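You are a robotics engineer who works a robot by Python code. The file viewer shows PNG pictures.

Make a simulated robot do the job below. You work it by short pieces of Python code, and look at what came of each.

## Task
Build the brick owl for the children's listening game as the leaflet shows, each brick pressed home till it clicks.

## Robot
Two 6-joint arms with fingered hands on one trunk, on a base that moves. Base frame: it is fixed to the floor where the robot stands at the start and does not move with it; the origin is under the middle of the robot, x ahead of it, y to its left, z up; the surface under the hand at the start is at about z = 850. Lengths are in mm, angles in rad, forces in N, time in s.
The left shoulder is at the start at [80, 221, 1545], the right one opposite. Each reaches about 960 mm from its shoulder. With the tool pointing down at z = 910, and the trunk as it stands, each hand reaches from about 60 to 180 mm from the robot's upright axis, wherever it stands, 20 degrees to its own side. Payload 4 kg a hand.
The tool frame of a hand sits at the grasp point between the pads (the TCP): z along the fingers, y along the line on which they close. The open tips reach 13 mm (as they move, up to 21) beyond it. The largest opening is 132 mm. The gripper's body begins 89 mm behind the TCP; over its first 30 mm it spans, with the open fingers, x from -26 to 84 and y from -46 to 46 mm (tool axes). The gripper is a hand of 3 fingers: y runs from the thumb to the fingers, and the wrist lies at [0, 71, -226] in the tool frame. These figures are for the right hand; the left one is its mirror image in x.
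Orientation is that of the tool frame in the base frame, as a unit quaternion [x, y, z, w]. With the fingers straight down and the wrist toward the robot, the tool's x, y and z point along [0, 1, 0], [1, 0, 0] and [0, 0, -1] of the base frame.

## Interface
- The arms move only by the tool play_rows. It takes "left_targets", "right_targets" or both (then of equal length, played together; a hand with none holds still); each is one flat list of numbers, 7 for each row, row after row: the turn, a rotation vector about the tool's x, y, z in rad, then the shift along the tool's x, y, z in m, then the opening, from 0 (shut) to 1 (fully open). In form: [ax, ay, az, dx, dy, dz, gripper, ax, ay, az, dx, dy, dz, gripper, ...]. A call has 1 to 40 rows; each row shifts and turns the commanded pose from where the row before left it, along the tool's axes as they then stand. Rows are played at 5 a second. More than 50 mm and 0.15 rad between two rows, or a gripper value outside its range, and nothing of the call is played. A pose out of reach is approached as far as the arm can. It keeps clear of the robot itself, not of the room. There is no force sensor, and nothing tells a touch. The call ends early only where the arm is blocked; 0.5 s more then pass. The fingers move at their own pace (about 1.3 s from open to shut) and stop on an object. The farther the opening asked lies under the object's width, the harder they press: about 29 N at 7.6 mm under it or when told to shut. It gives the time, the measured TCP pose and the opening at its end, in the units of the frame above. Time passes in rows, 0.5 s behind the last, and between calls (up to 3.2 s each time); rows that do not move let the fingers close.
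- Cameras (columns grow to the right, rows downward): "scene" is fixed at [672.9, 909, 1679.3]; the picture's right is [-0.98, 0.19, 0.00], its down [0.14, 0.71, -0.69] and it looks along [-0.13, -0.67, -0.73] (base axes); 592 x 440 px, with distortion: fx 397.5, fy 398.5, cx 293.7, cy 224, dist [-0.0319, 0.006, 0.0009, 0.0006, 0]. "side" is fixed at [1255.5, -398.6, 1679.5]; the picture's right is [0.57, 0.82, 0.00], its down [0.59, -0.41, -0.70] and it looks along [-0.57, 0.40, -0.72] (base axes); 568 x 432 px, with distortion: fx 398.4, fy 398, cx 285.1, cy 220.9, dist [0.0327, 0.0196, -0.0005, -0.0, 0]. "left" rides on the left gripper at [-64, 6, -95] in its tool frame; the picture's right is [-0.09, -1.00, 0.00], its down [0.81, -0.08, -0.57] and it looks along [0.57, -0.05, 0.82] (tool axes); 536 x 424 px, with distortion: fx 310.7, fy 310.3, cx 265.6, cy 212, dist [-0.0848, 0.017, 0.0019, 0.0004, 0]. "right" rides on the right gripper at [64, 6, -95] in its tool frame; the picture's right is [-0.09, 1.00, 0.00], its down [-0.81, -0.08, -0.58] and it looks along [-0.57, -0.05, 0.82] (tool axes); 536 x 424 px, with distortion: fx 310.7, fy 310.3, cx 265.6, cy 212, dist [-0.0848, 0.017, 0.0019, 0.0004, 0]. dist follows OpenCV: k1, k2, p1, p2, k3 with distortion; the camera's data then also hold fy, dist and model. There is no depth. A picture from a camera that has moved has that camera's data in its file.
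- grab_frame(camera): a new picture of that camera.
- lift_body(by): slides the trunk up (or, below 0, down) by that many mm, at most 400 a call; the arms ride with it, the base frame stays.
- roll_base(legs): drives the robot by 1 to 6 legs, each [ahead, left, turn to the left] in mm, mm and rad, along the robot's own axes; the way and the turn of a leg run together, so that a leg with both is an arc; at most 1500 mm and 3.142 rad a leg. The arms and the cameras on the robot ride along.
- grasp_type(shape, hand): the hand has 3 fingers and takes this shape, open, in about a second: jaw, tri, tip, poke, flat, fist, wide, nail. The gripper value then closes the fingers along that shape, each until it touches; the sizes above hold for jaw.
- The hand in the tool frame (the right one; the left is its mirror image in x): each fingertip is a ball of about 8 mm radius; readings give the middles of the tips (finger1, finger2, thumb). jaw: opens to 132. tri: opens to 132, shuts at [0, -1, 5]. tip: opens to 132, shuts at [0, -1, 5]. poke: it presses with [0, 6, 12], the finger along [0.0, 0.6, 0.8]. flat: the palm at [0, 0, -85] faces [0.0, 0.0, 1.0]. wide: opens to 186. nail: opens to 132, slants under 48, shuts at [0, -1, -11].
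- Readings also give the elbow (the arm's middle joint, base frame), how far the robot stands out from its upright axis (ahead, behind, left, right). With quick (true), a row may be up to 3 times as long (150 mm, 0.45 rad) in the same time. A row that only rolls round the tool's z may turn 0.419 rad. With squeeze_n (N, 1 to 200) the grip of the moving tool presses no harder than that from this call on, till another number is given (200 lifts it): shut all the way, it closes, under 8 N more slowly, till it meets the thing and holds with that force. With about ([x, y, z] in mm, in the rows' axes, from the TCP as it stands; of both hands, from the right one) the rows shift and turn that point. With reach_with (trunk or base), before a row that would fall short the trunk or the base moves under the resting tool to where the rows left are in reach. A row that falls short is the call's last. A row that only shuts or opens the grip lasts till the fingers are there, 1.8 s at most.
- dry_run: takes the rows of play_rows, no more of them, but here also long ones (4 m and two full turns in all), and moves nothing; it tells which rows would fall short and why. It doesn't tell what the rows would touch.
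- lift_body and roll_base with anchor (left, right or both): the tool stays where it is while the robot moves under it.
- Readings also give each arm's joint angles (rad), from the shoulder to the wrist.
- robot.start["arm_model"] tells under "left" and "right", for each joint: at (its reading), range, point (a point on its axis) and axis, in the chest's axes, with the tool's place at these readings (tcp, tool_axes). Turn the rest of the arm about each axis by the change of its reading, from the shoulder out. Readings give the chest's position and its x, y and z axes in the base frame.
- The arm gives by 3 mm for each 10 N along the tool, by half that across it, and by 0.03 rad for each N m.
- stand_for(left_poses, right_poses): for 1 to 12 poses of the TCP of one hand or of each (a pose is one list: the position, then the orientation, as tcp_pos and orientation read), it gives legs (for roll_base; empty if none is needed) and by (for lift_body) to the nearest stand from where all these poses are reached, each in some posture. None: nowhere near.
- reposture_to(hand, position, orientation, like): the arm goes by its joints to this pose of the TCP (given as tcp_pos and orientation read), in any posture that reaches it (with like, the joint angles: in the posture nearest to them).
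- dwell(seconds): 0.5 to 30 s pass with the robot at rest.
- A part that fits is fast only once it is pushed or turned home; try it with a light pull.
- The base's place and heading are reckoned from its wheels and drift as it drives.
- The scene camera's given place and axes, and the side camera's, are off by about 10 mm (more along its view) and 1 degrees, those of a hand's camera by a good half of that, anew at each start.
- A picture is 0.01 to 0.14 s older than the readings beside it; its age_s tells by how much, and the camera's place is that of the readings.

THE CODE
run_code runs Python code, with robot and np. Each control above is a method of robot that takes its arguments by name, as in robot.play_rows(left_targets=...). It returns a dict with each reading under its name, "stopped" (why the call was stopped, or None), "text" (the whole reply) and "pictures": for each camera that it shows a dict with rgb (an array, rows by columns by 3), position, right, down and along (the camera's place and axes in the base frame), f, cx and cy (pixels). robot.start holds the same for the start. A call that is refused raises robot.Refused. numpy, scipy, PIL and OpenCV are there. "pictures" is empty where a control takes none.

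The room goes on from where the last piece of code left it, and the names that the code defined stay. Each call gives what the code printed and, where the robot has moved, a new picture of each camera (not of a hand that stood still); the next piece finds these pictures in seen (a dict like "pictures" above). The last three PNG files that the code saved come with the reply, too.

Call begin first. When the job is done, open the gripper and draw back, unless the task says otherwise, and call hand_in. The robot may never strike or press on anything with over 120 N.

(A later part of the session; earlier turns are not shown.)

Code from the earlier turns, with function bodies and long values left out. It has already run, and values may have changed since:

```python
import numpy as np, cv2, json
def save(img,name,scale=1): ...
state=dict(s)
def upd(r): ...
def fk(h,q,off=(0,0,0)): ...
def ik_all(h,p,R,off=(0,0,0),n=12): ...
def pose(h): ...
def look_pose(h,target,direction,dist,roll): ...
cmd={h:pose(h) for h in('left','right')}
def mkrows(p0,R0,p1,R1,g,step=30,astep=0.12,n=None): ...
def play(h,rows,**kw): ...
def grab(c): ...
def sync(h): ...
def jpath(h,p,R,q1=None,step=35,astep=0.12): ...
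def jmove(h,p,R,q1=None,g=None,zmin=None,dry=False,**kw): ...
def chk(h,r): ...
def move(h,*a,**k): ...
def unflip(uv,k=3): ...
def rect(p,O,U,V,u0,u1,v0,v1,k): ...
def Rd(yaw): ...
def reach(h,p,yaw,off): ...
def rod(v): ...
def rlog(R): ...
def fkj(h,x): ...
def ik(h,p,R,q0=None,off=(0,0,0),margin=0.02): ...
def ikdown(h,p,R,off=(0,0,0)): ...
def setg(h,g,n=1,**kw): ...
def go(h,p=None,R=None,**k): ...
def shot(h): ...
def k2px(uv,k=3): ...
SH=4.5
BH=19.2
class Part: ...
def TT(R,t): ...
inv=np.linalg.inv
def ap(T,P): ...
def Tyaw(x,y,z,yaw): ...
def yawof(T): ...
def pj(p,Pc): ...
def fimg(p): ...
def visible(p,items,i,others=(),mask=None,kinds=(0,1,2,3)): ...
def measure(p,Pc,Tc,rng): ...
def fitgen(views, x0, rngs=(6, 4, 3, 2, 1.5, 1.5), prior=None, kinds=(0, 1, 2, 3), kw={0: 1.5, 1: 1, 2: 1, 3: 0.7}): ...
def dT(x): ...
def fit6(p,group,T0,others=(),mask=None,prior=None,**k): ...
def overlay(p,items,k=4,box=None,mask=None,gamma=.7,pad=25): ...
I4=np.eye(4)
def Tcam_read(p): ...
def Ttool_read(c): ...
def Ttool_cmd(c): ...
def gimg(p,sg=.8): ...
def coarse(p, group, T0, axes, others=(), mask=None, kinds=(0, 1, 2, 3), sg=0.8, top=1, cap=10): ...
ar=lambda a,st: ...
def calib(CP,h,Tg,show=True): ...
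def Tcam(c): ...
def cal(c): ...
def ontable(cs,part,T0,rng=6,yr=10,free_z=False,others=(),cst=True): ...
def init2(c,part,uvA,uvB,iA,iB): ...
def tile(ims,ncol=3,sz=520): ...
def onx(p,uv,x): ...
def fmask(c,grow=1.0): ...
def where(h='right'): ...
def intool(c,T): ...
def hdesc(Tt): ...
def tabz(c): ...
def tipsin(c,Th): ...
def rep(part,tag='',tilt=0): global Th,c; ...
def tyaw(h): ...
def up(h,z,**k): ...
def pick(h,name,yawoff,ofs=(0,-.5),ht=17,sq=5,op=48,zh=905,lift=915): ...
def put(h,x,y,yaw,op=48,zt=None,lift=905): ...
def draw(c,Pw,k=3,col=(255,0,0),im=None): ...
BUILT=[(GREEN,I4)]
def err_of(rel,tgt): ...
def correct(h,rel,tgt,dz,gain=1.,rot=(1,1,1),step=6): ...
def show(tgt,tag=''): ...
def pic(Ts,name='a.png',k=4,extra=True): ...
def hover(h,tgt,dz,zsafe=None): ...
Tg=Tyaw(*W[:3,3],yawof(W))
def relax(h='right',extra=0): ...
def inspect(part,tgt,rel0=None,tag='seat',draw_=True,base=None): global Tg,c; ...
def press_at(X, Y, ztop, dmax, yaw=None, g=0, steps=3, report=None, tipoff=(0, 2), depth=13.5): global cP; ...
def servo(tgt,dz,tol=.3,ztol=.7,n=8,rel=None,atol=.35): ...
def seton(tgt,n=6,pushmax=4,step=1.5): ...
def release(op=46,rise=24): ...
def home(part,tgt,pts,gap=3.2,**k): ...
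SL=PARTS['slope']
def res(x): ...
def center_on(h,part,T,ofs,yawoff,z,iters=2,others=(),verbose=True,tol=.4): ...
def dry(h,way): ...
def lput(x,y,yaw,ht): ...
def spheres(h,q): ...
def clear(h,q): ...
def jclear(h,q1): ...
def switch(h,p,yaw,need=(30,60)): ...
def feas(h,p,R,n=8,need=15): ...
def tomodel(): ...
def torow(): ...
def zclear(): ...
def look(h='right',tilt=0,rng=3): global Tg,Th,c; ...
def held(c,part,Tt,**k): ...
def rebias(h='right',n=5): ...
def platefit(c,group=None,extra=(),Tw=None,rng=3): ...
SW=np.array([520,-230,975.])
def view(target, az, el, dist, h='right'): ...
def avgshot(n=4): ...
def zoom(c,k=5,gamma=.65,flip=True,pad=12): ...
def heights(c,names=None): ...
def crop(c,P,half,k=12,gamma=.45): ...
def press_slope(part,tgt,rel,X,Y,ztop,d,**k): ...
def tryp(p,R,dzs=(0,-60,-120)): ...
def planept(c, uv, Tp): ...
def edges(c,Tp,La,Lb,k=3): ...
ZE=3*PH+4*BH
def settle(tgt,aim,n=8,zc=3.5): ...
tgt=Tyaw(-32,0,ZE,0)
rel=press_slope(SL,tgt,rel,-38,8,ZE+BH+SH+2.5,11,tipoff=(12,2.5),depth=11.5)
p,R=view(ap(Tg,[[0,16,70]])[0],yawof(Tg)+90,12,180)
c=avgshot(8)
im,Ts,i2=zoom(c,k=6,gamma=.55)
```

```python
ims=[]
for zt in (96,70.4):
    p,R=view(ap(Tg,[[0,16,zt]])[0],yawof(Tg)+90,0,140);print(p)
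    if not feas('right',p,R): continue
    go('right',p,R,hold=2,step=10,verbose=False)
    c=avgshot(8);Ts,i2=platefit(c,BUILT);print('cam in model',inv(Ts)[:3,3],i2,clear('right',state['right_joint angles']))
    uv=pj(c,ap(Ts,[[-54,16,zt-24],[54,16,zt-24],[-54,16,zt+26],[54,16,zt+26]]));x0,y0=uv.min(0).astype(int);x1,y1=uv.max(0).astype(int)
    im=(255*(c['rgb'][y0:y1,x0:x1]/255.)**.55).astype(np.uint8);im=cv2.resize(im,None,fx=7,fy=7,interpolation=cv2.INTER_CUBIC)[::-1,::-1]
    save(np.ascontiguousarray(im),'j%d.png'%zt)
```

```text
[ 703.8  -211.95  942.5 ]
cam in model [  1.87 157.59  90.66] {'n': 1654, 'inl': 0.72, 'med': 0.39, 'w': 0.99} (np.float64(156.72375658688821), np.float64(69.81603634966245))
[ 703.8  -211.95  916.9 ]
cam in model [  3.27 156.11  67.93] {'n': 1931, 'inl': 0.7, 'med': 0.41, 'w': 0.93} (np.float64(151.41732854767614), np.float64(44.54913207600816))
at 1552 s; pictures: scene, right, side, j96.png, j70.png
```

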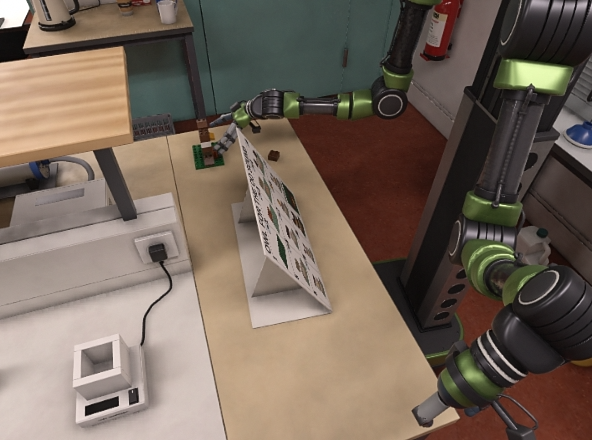

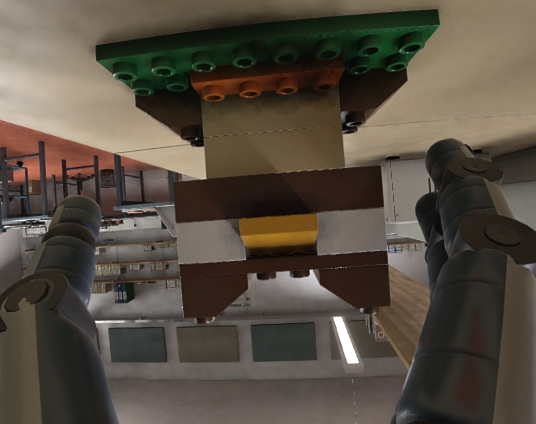

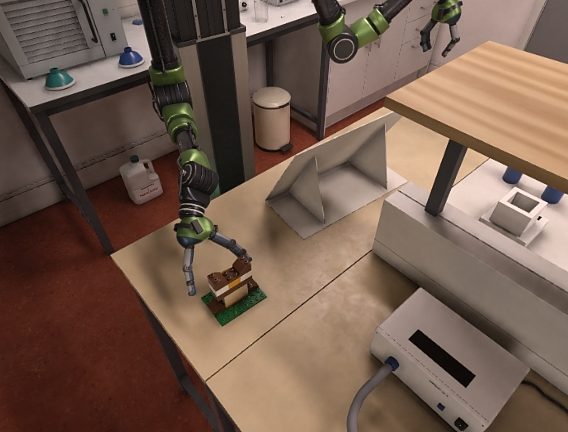

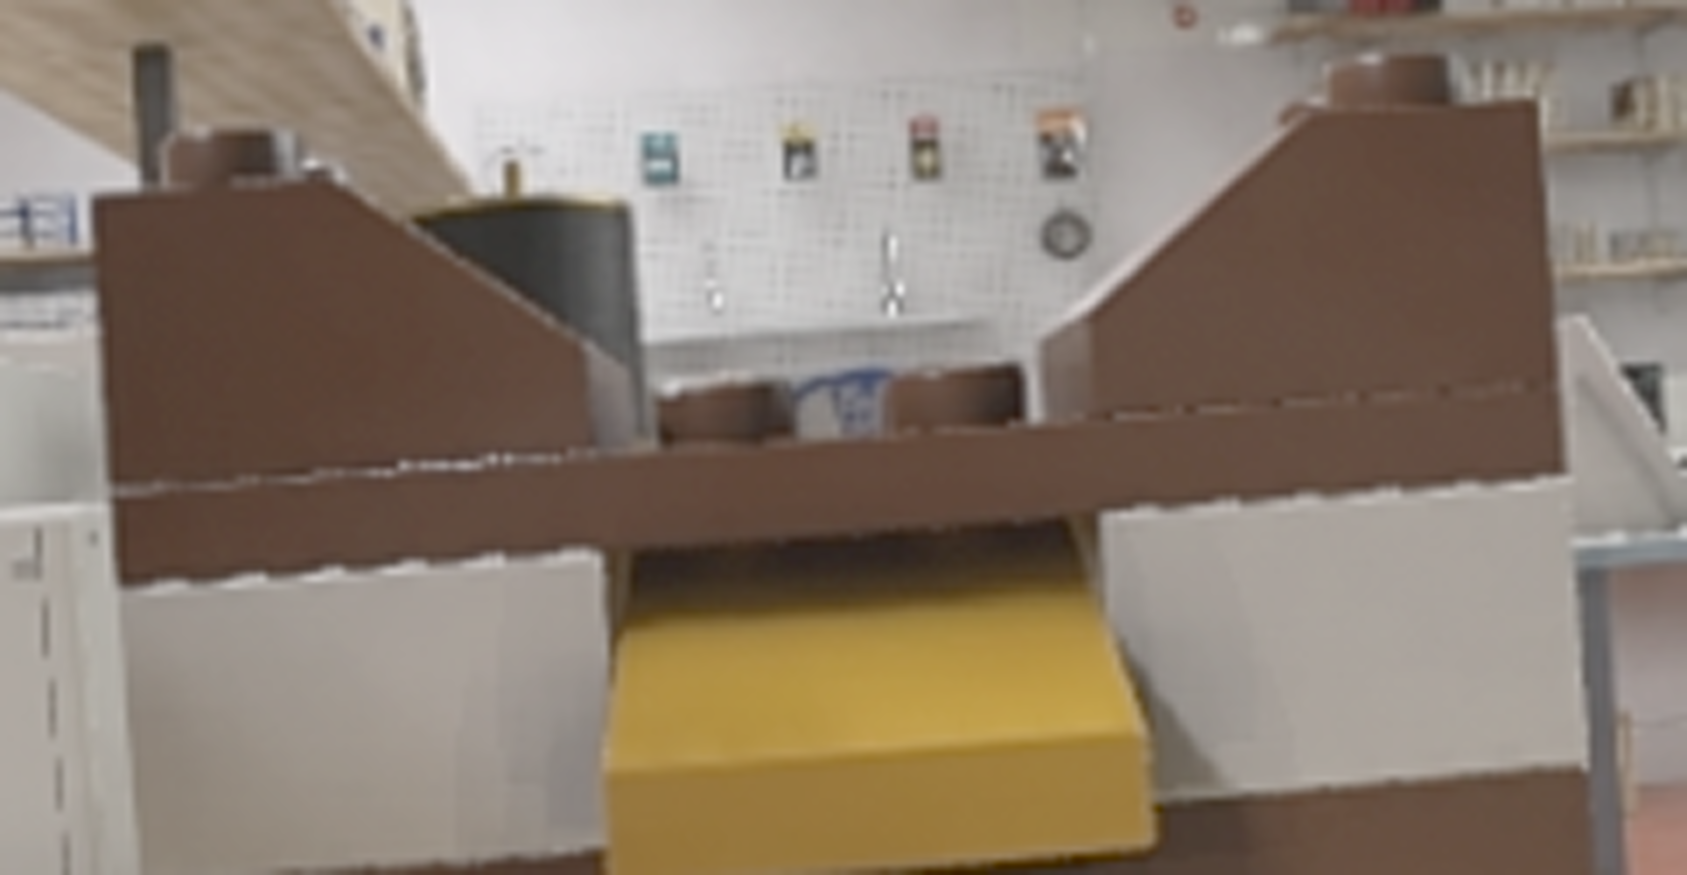

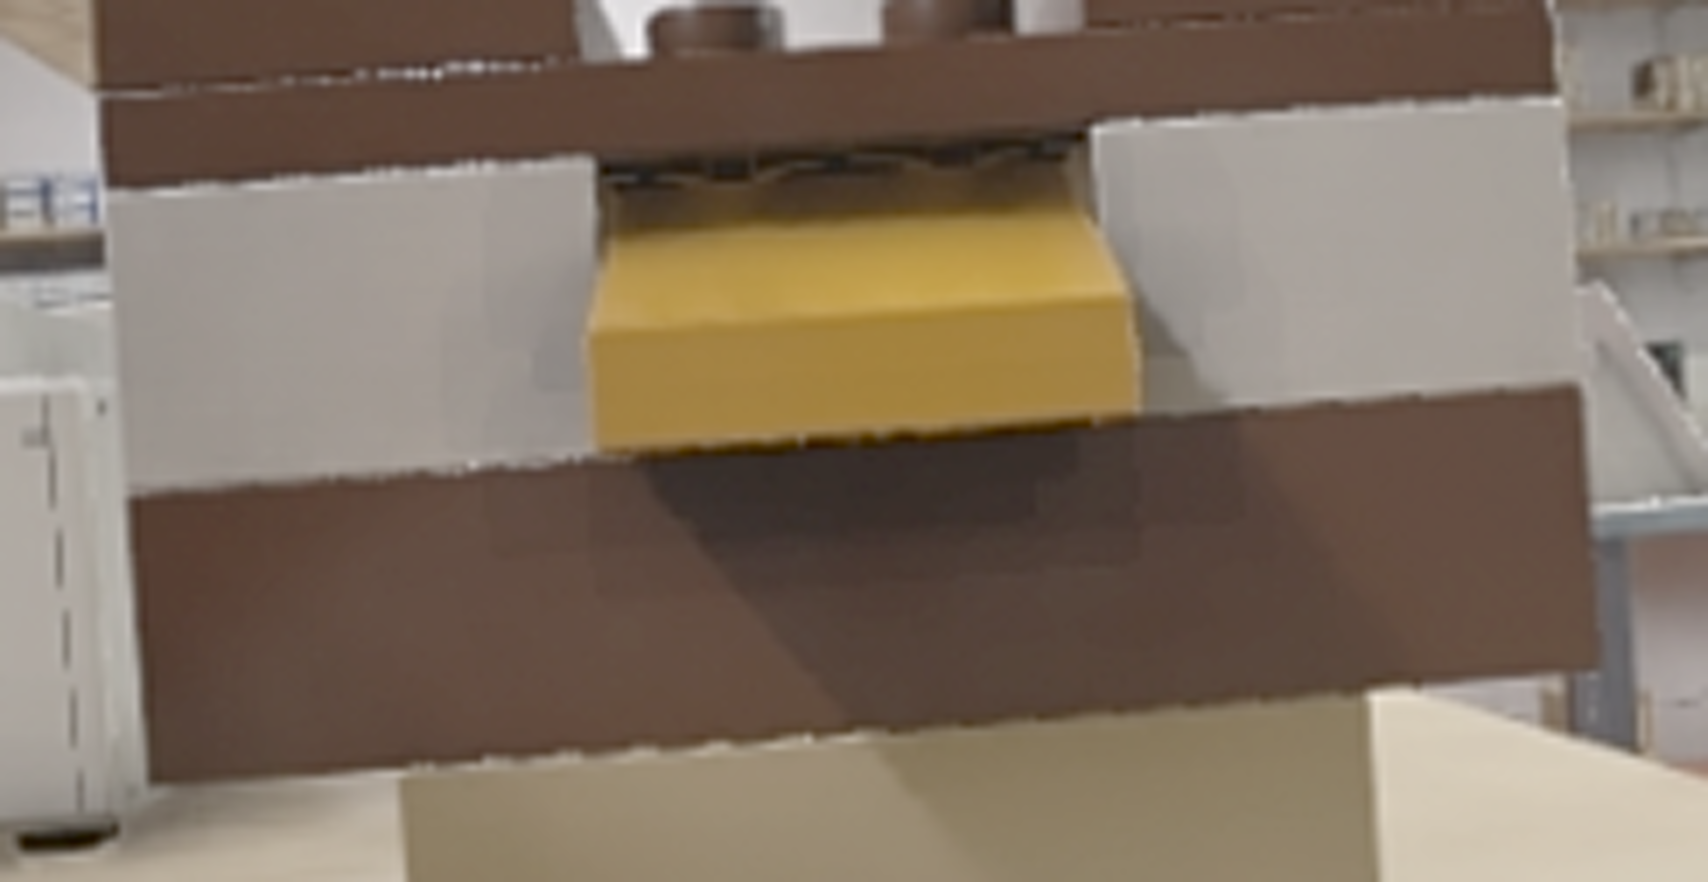

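```python
p0,R0=view(ap(Tg,[[0,16,96]])[0],yawof(Tg)+90,8,200)
go('right',p0,R0,step=12,verbose=False)
p,R=view(ap(Tg,[[0,0,85]])[0],yawof(Tg)+90+40,10,200);print(p)
p1,R1=view(ap(Tg,[[0,0,85]])[0],yawof(Tg)+90+20,10,225)
go('right',p1,R1,step=12,verbose=False)
go('right',p,R,hold=2,step=10)
c=avgshot(8);im,Ts,i2=zoom(c,k=7,gamma=.55);save(im,'b.png');print(i2)
```

```text
[ 689.11 -262.51  945.64]
right at [ 689.1 -263.1  942.8] err [-0.01 -0.59 -2.84] rot err [0.0015, 0.0046, 0.0015] w 131.7 t 1557.2
{'n': 2435, 'inl': 0.71, 'med': 0.4, 'w': 0.98}
at 1557 s; pictures: scene, right, side
```

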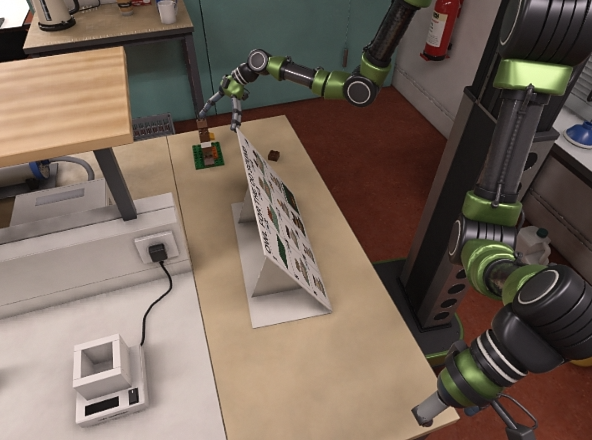

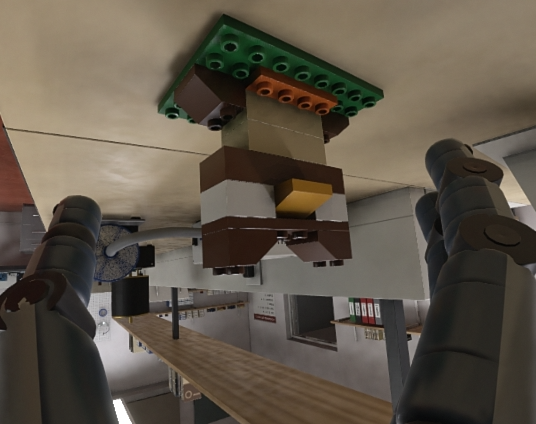

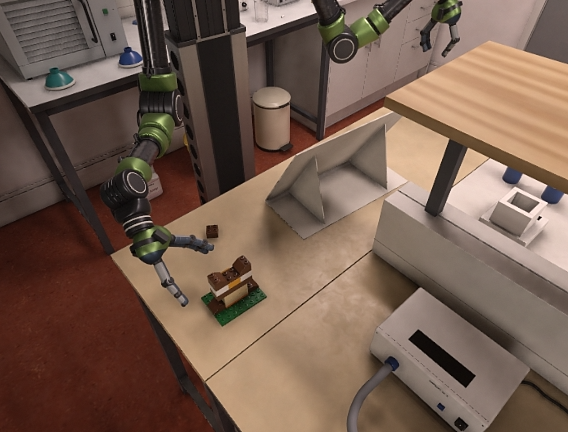

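View /workdir/runs/start0/b.png

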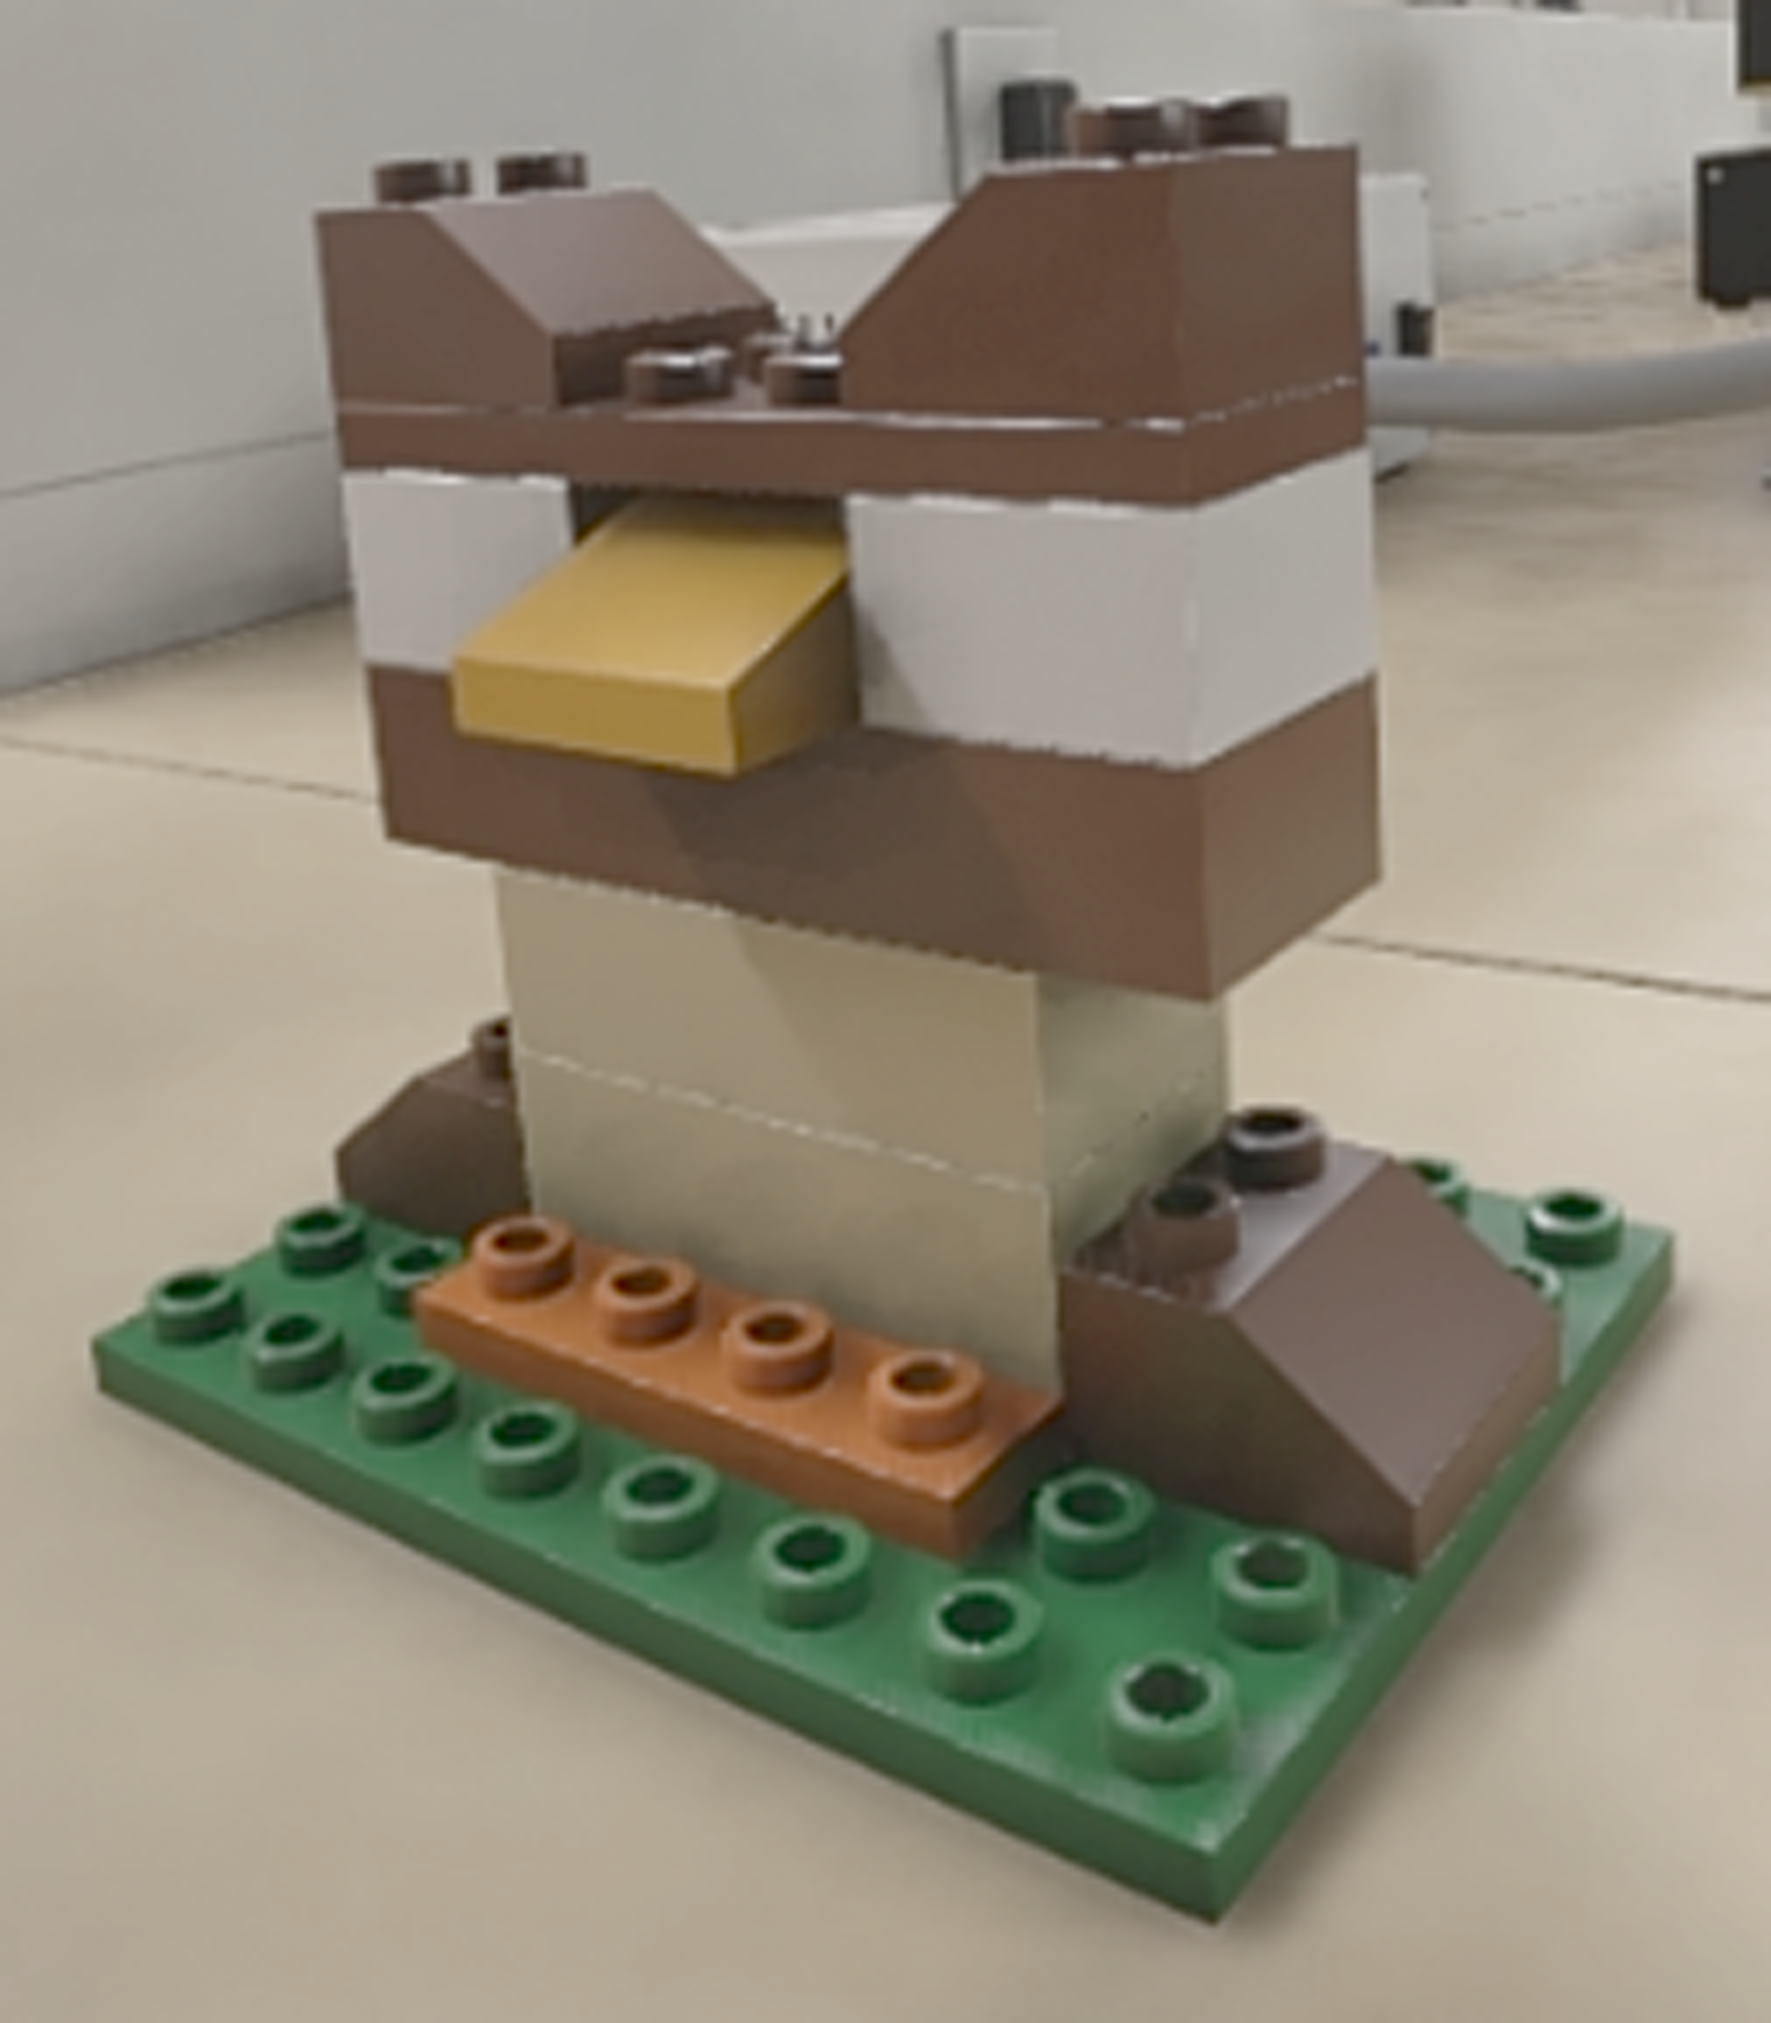

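```python
m=fmask(c);Ts,i2=platefit(c,BUILT)
for k in (8,9,10,11,12):
    a,b=BUILT[k]
    if k==8: continue
    oth=[(aa,Ts@bb) for j,(aa,bb) in enumerate(BUILT) if j!=k]
    T,i1=fit6(c,[(a,I4)],Ts@b,others=oth,mask=m,rngs=(2,1.5,1.2,1.2));e,w=err_of(inv(Ts)@T,b);print(k,b[:3,3],e,w,i1)
print(pj(c,ap(Ts,[[32,15.9,ZE+BH],[32,-15.9,ZE+BH],[16.1,15.9,ZE+7],[16.1,-15.9,ZE+7]])))
im=overlay(c,[(a,Ts@b) for a,b in BUILT],k=6,mask=m);save(np.ascontiguousarray(im[::-1,::-1]),'a.png')
go('right',cmd['right'][0]+[-50,-35,50],verbose=False,step=15)
go('right',[500,-300,1050],Rd(115),step=25)
```

```text
9 [32.   0.  70.4] [-3.08  2.58  0.72] [ 1.09  0.09 -0.68] {'n': 51, 'inl': 1.0, 'med': 0.19, 'w': 1.3}
10 [ 0.   0.  89.6] [ 1.44 -1.85 -0.22] [-0.52  0.1   0.58] {'n': 174, 'inl': 0.76, 'med': 0.38, 'w': 1.02}
11 [32.  0. 96.] [ 2.05 -1.91  0.39] [0.07 0.16 0.13] {'n': 149, 'inl': 0.83, 'med': 0.17, 'w': 1.24}
12 [-32.   0.  96.] [ 1.47 -2.4  -0.2 ] [ 0.64 -0.03  0.29] {'n': 110, 'inl': 0.92, 'med': 0.25, 'w': 1.1}
[[336.66 258.79]
 [303.14 261.23]
 [317.84 240.47]
 [285.18 245.03]]
right at [ 498.2 -302.1 1049.4] err [-1.8 -2.1 -0.6] rot err [0.0004, -0.002, 0.0012] w 131.7 t 1561.3
at 1561 s; pictures: scene, right, side, a.png
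```

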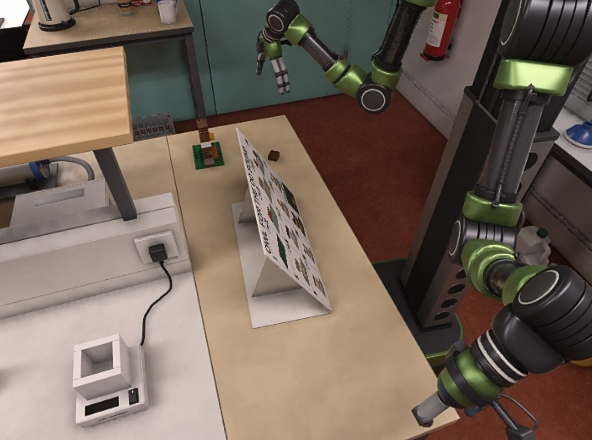

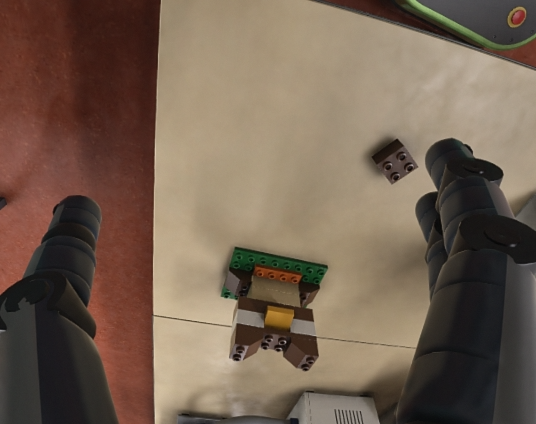

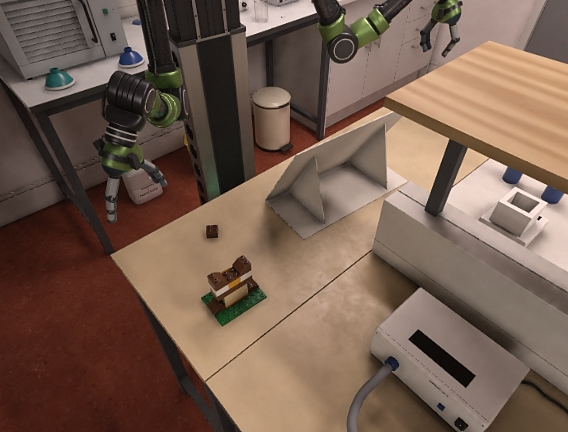

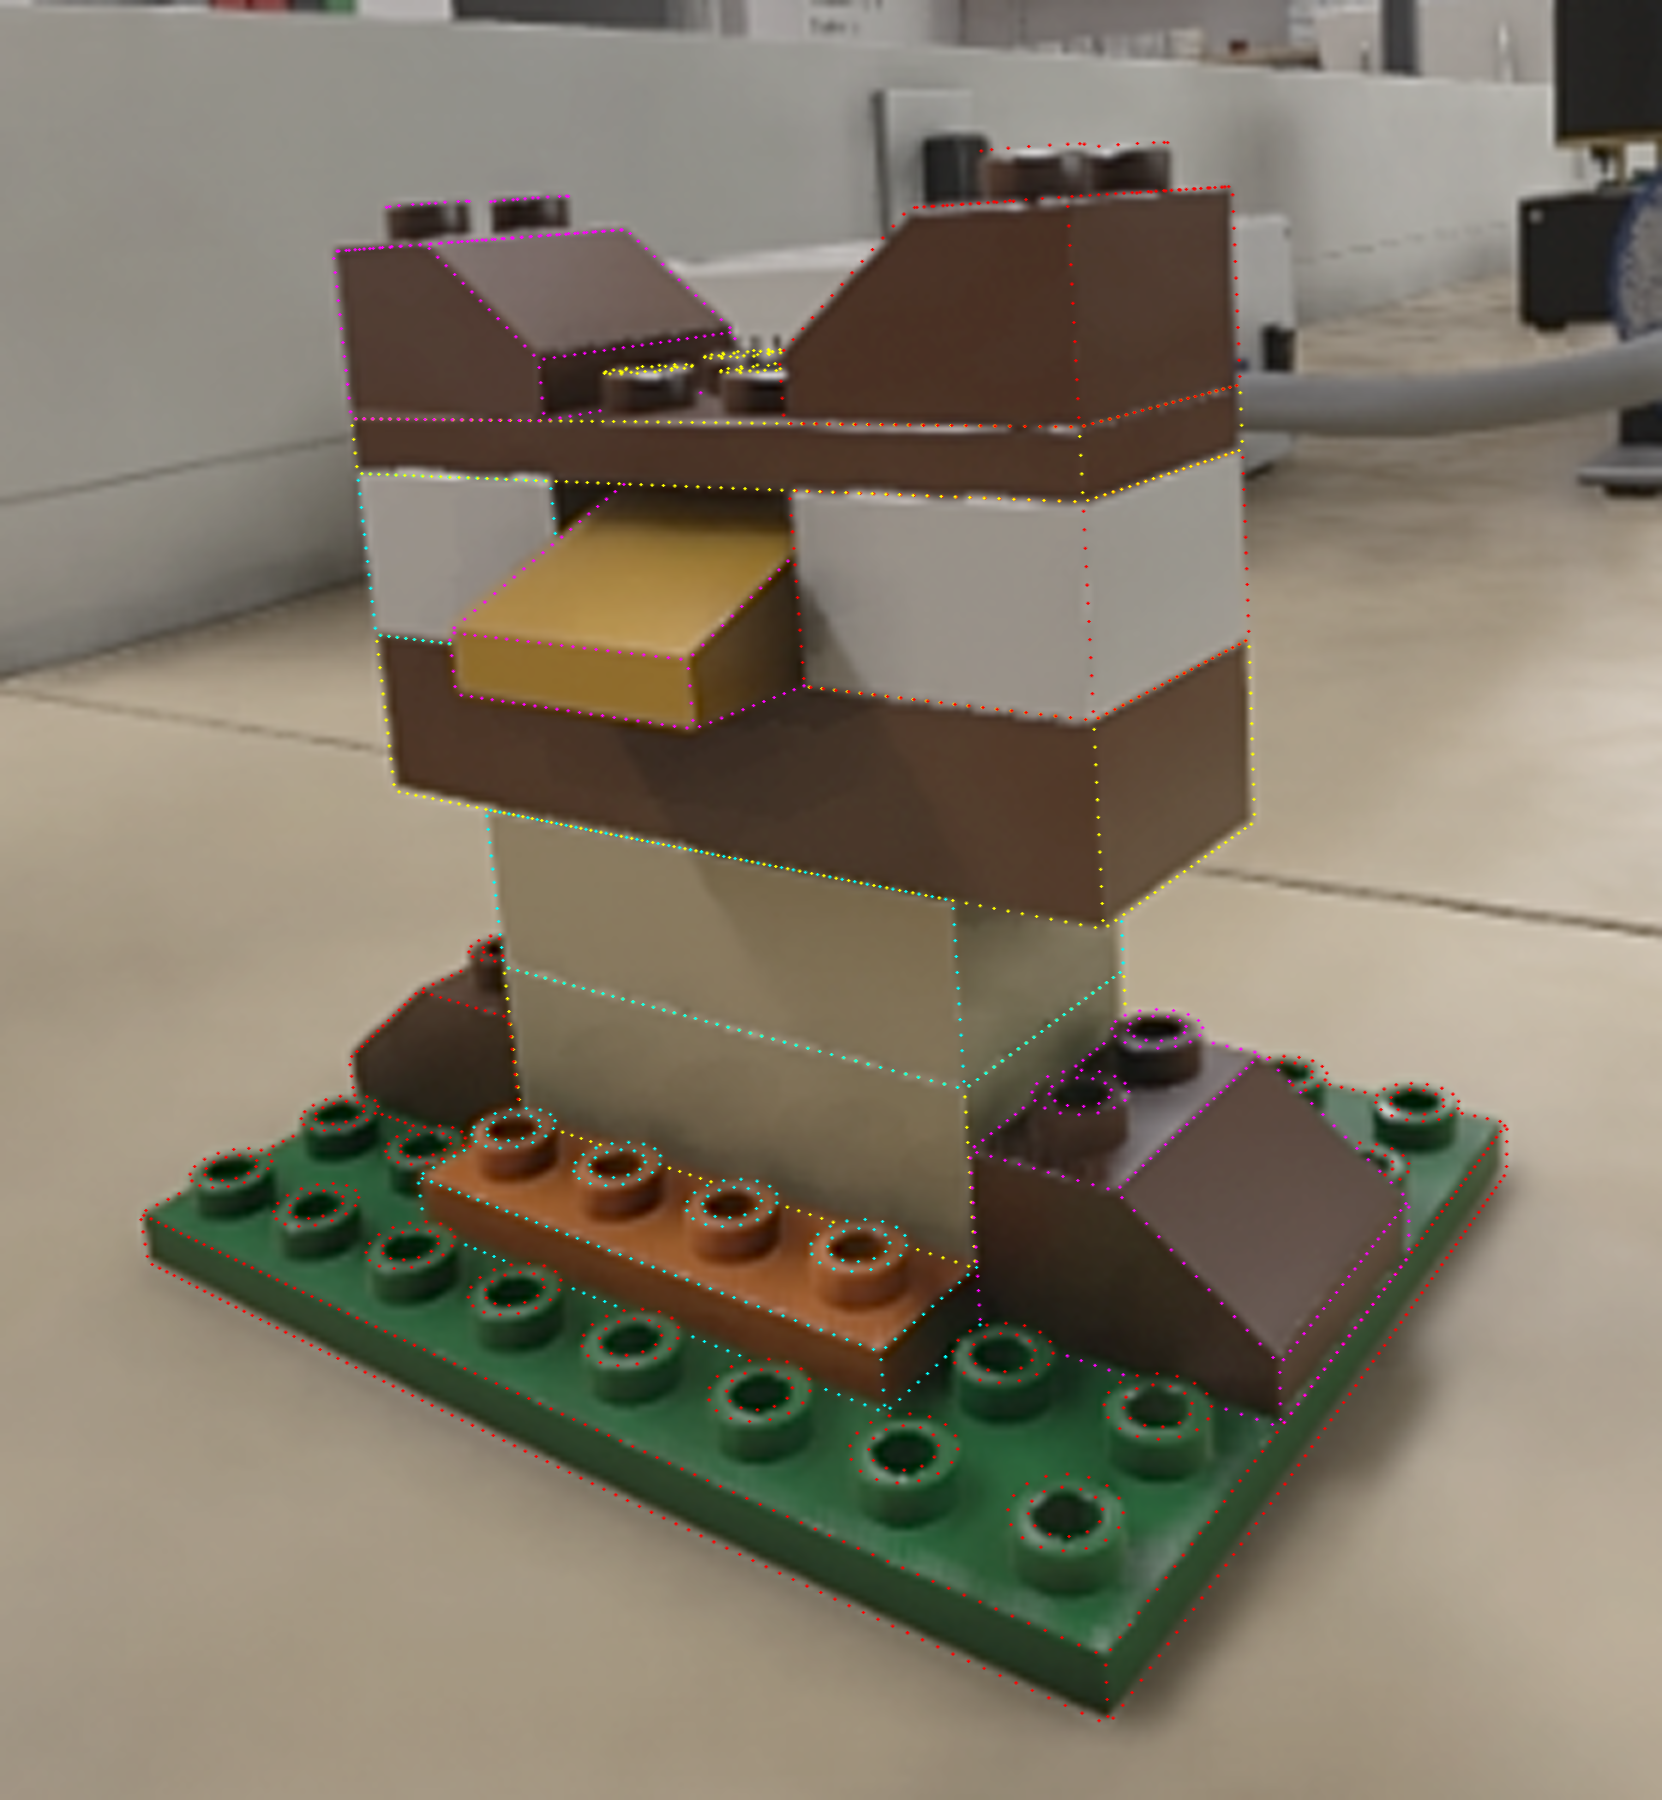

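Request:
hand_in()

```text
Handed in.
```

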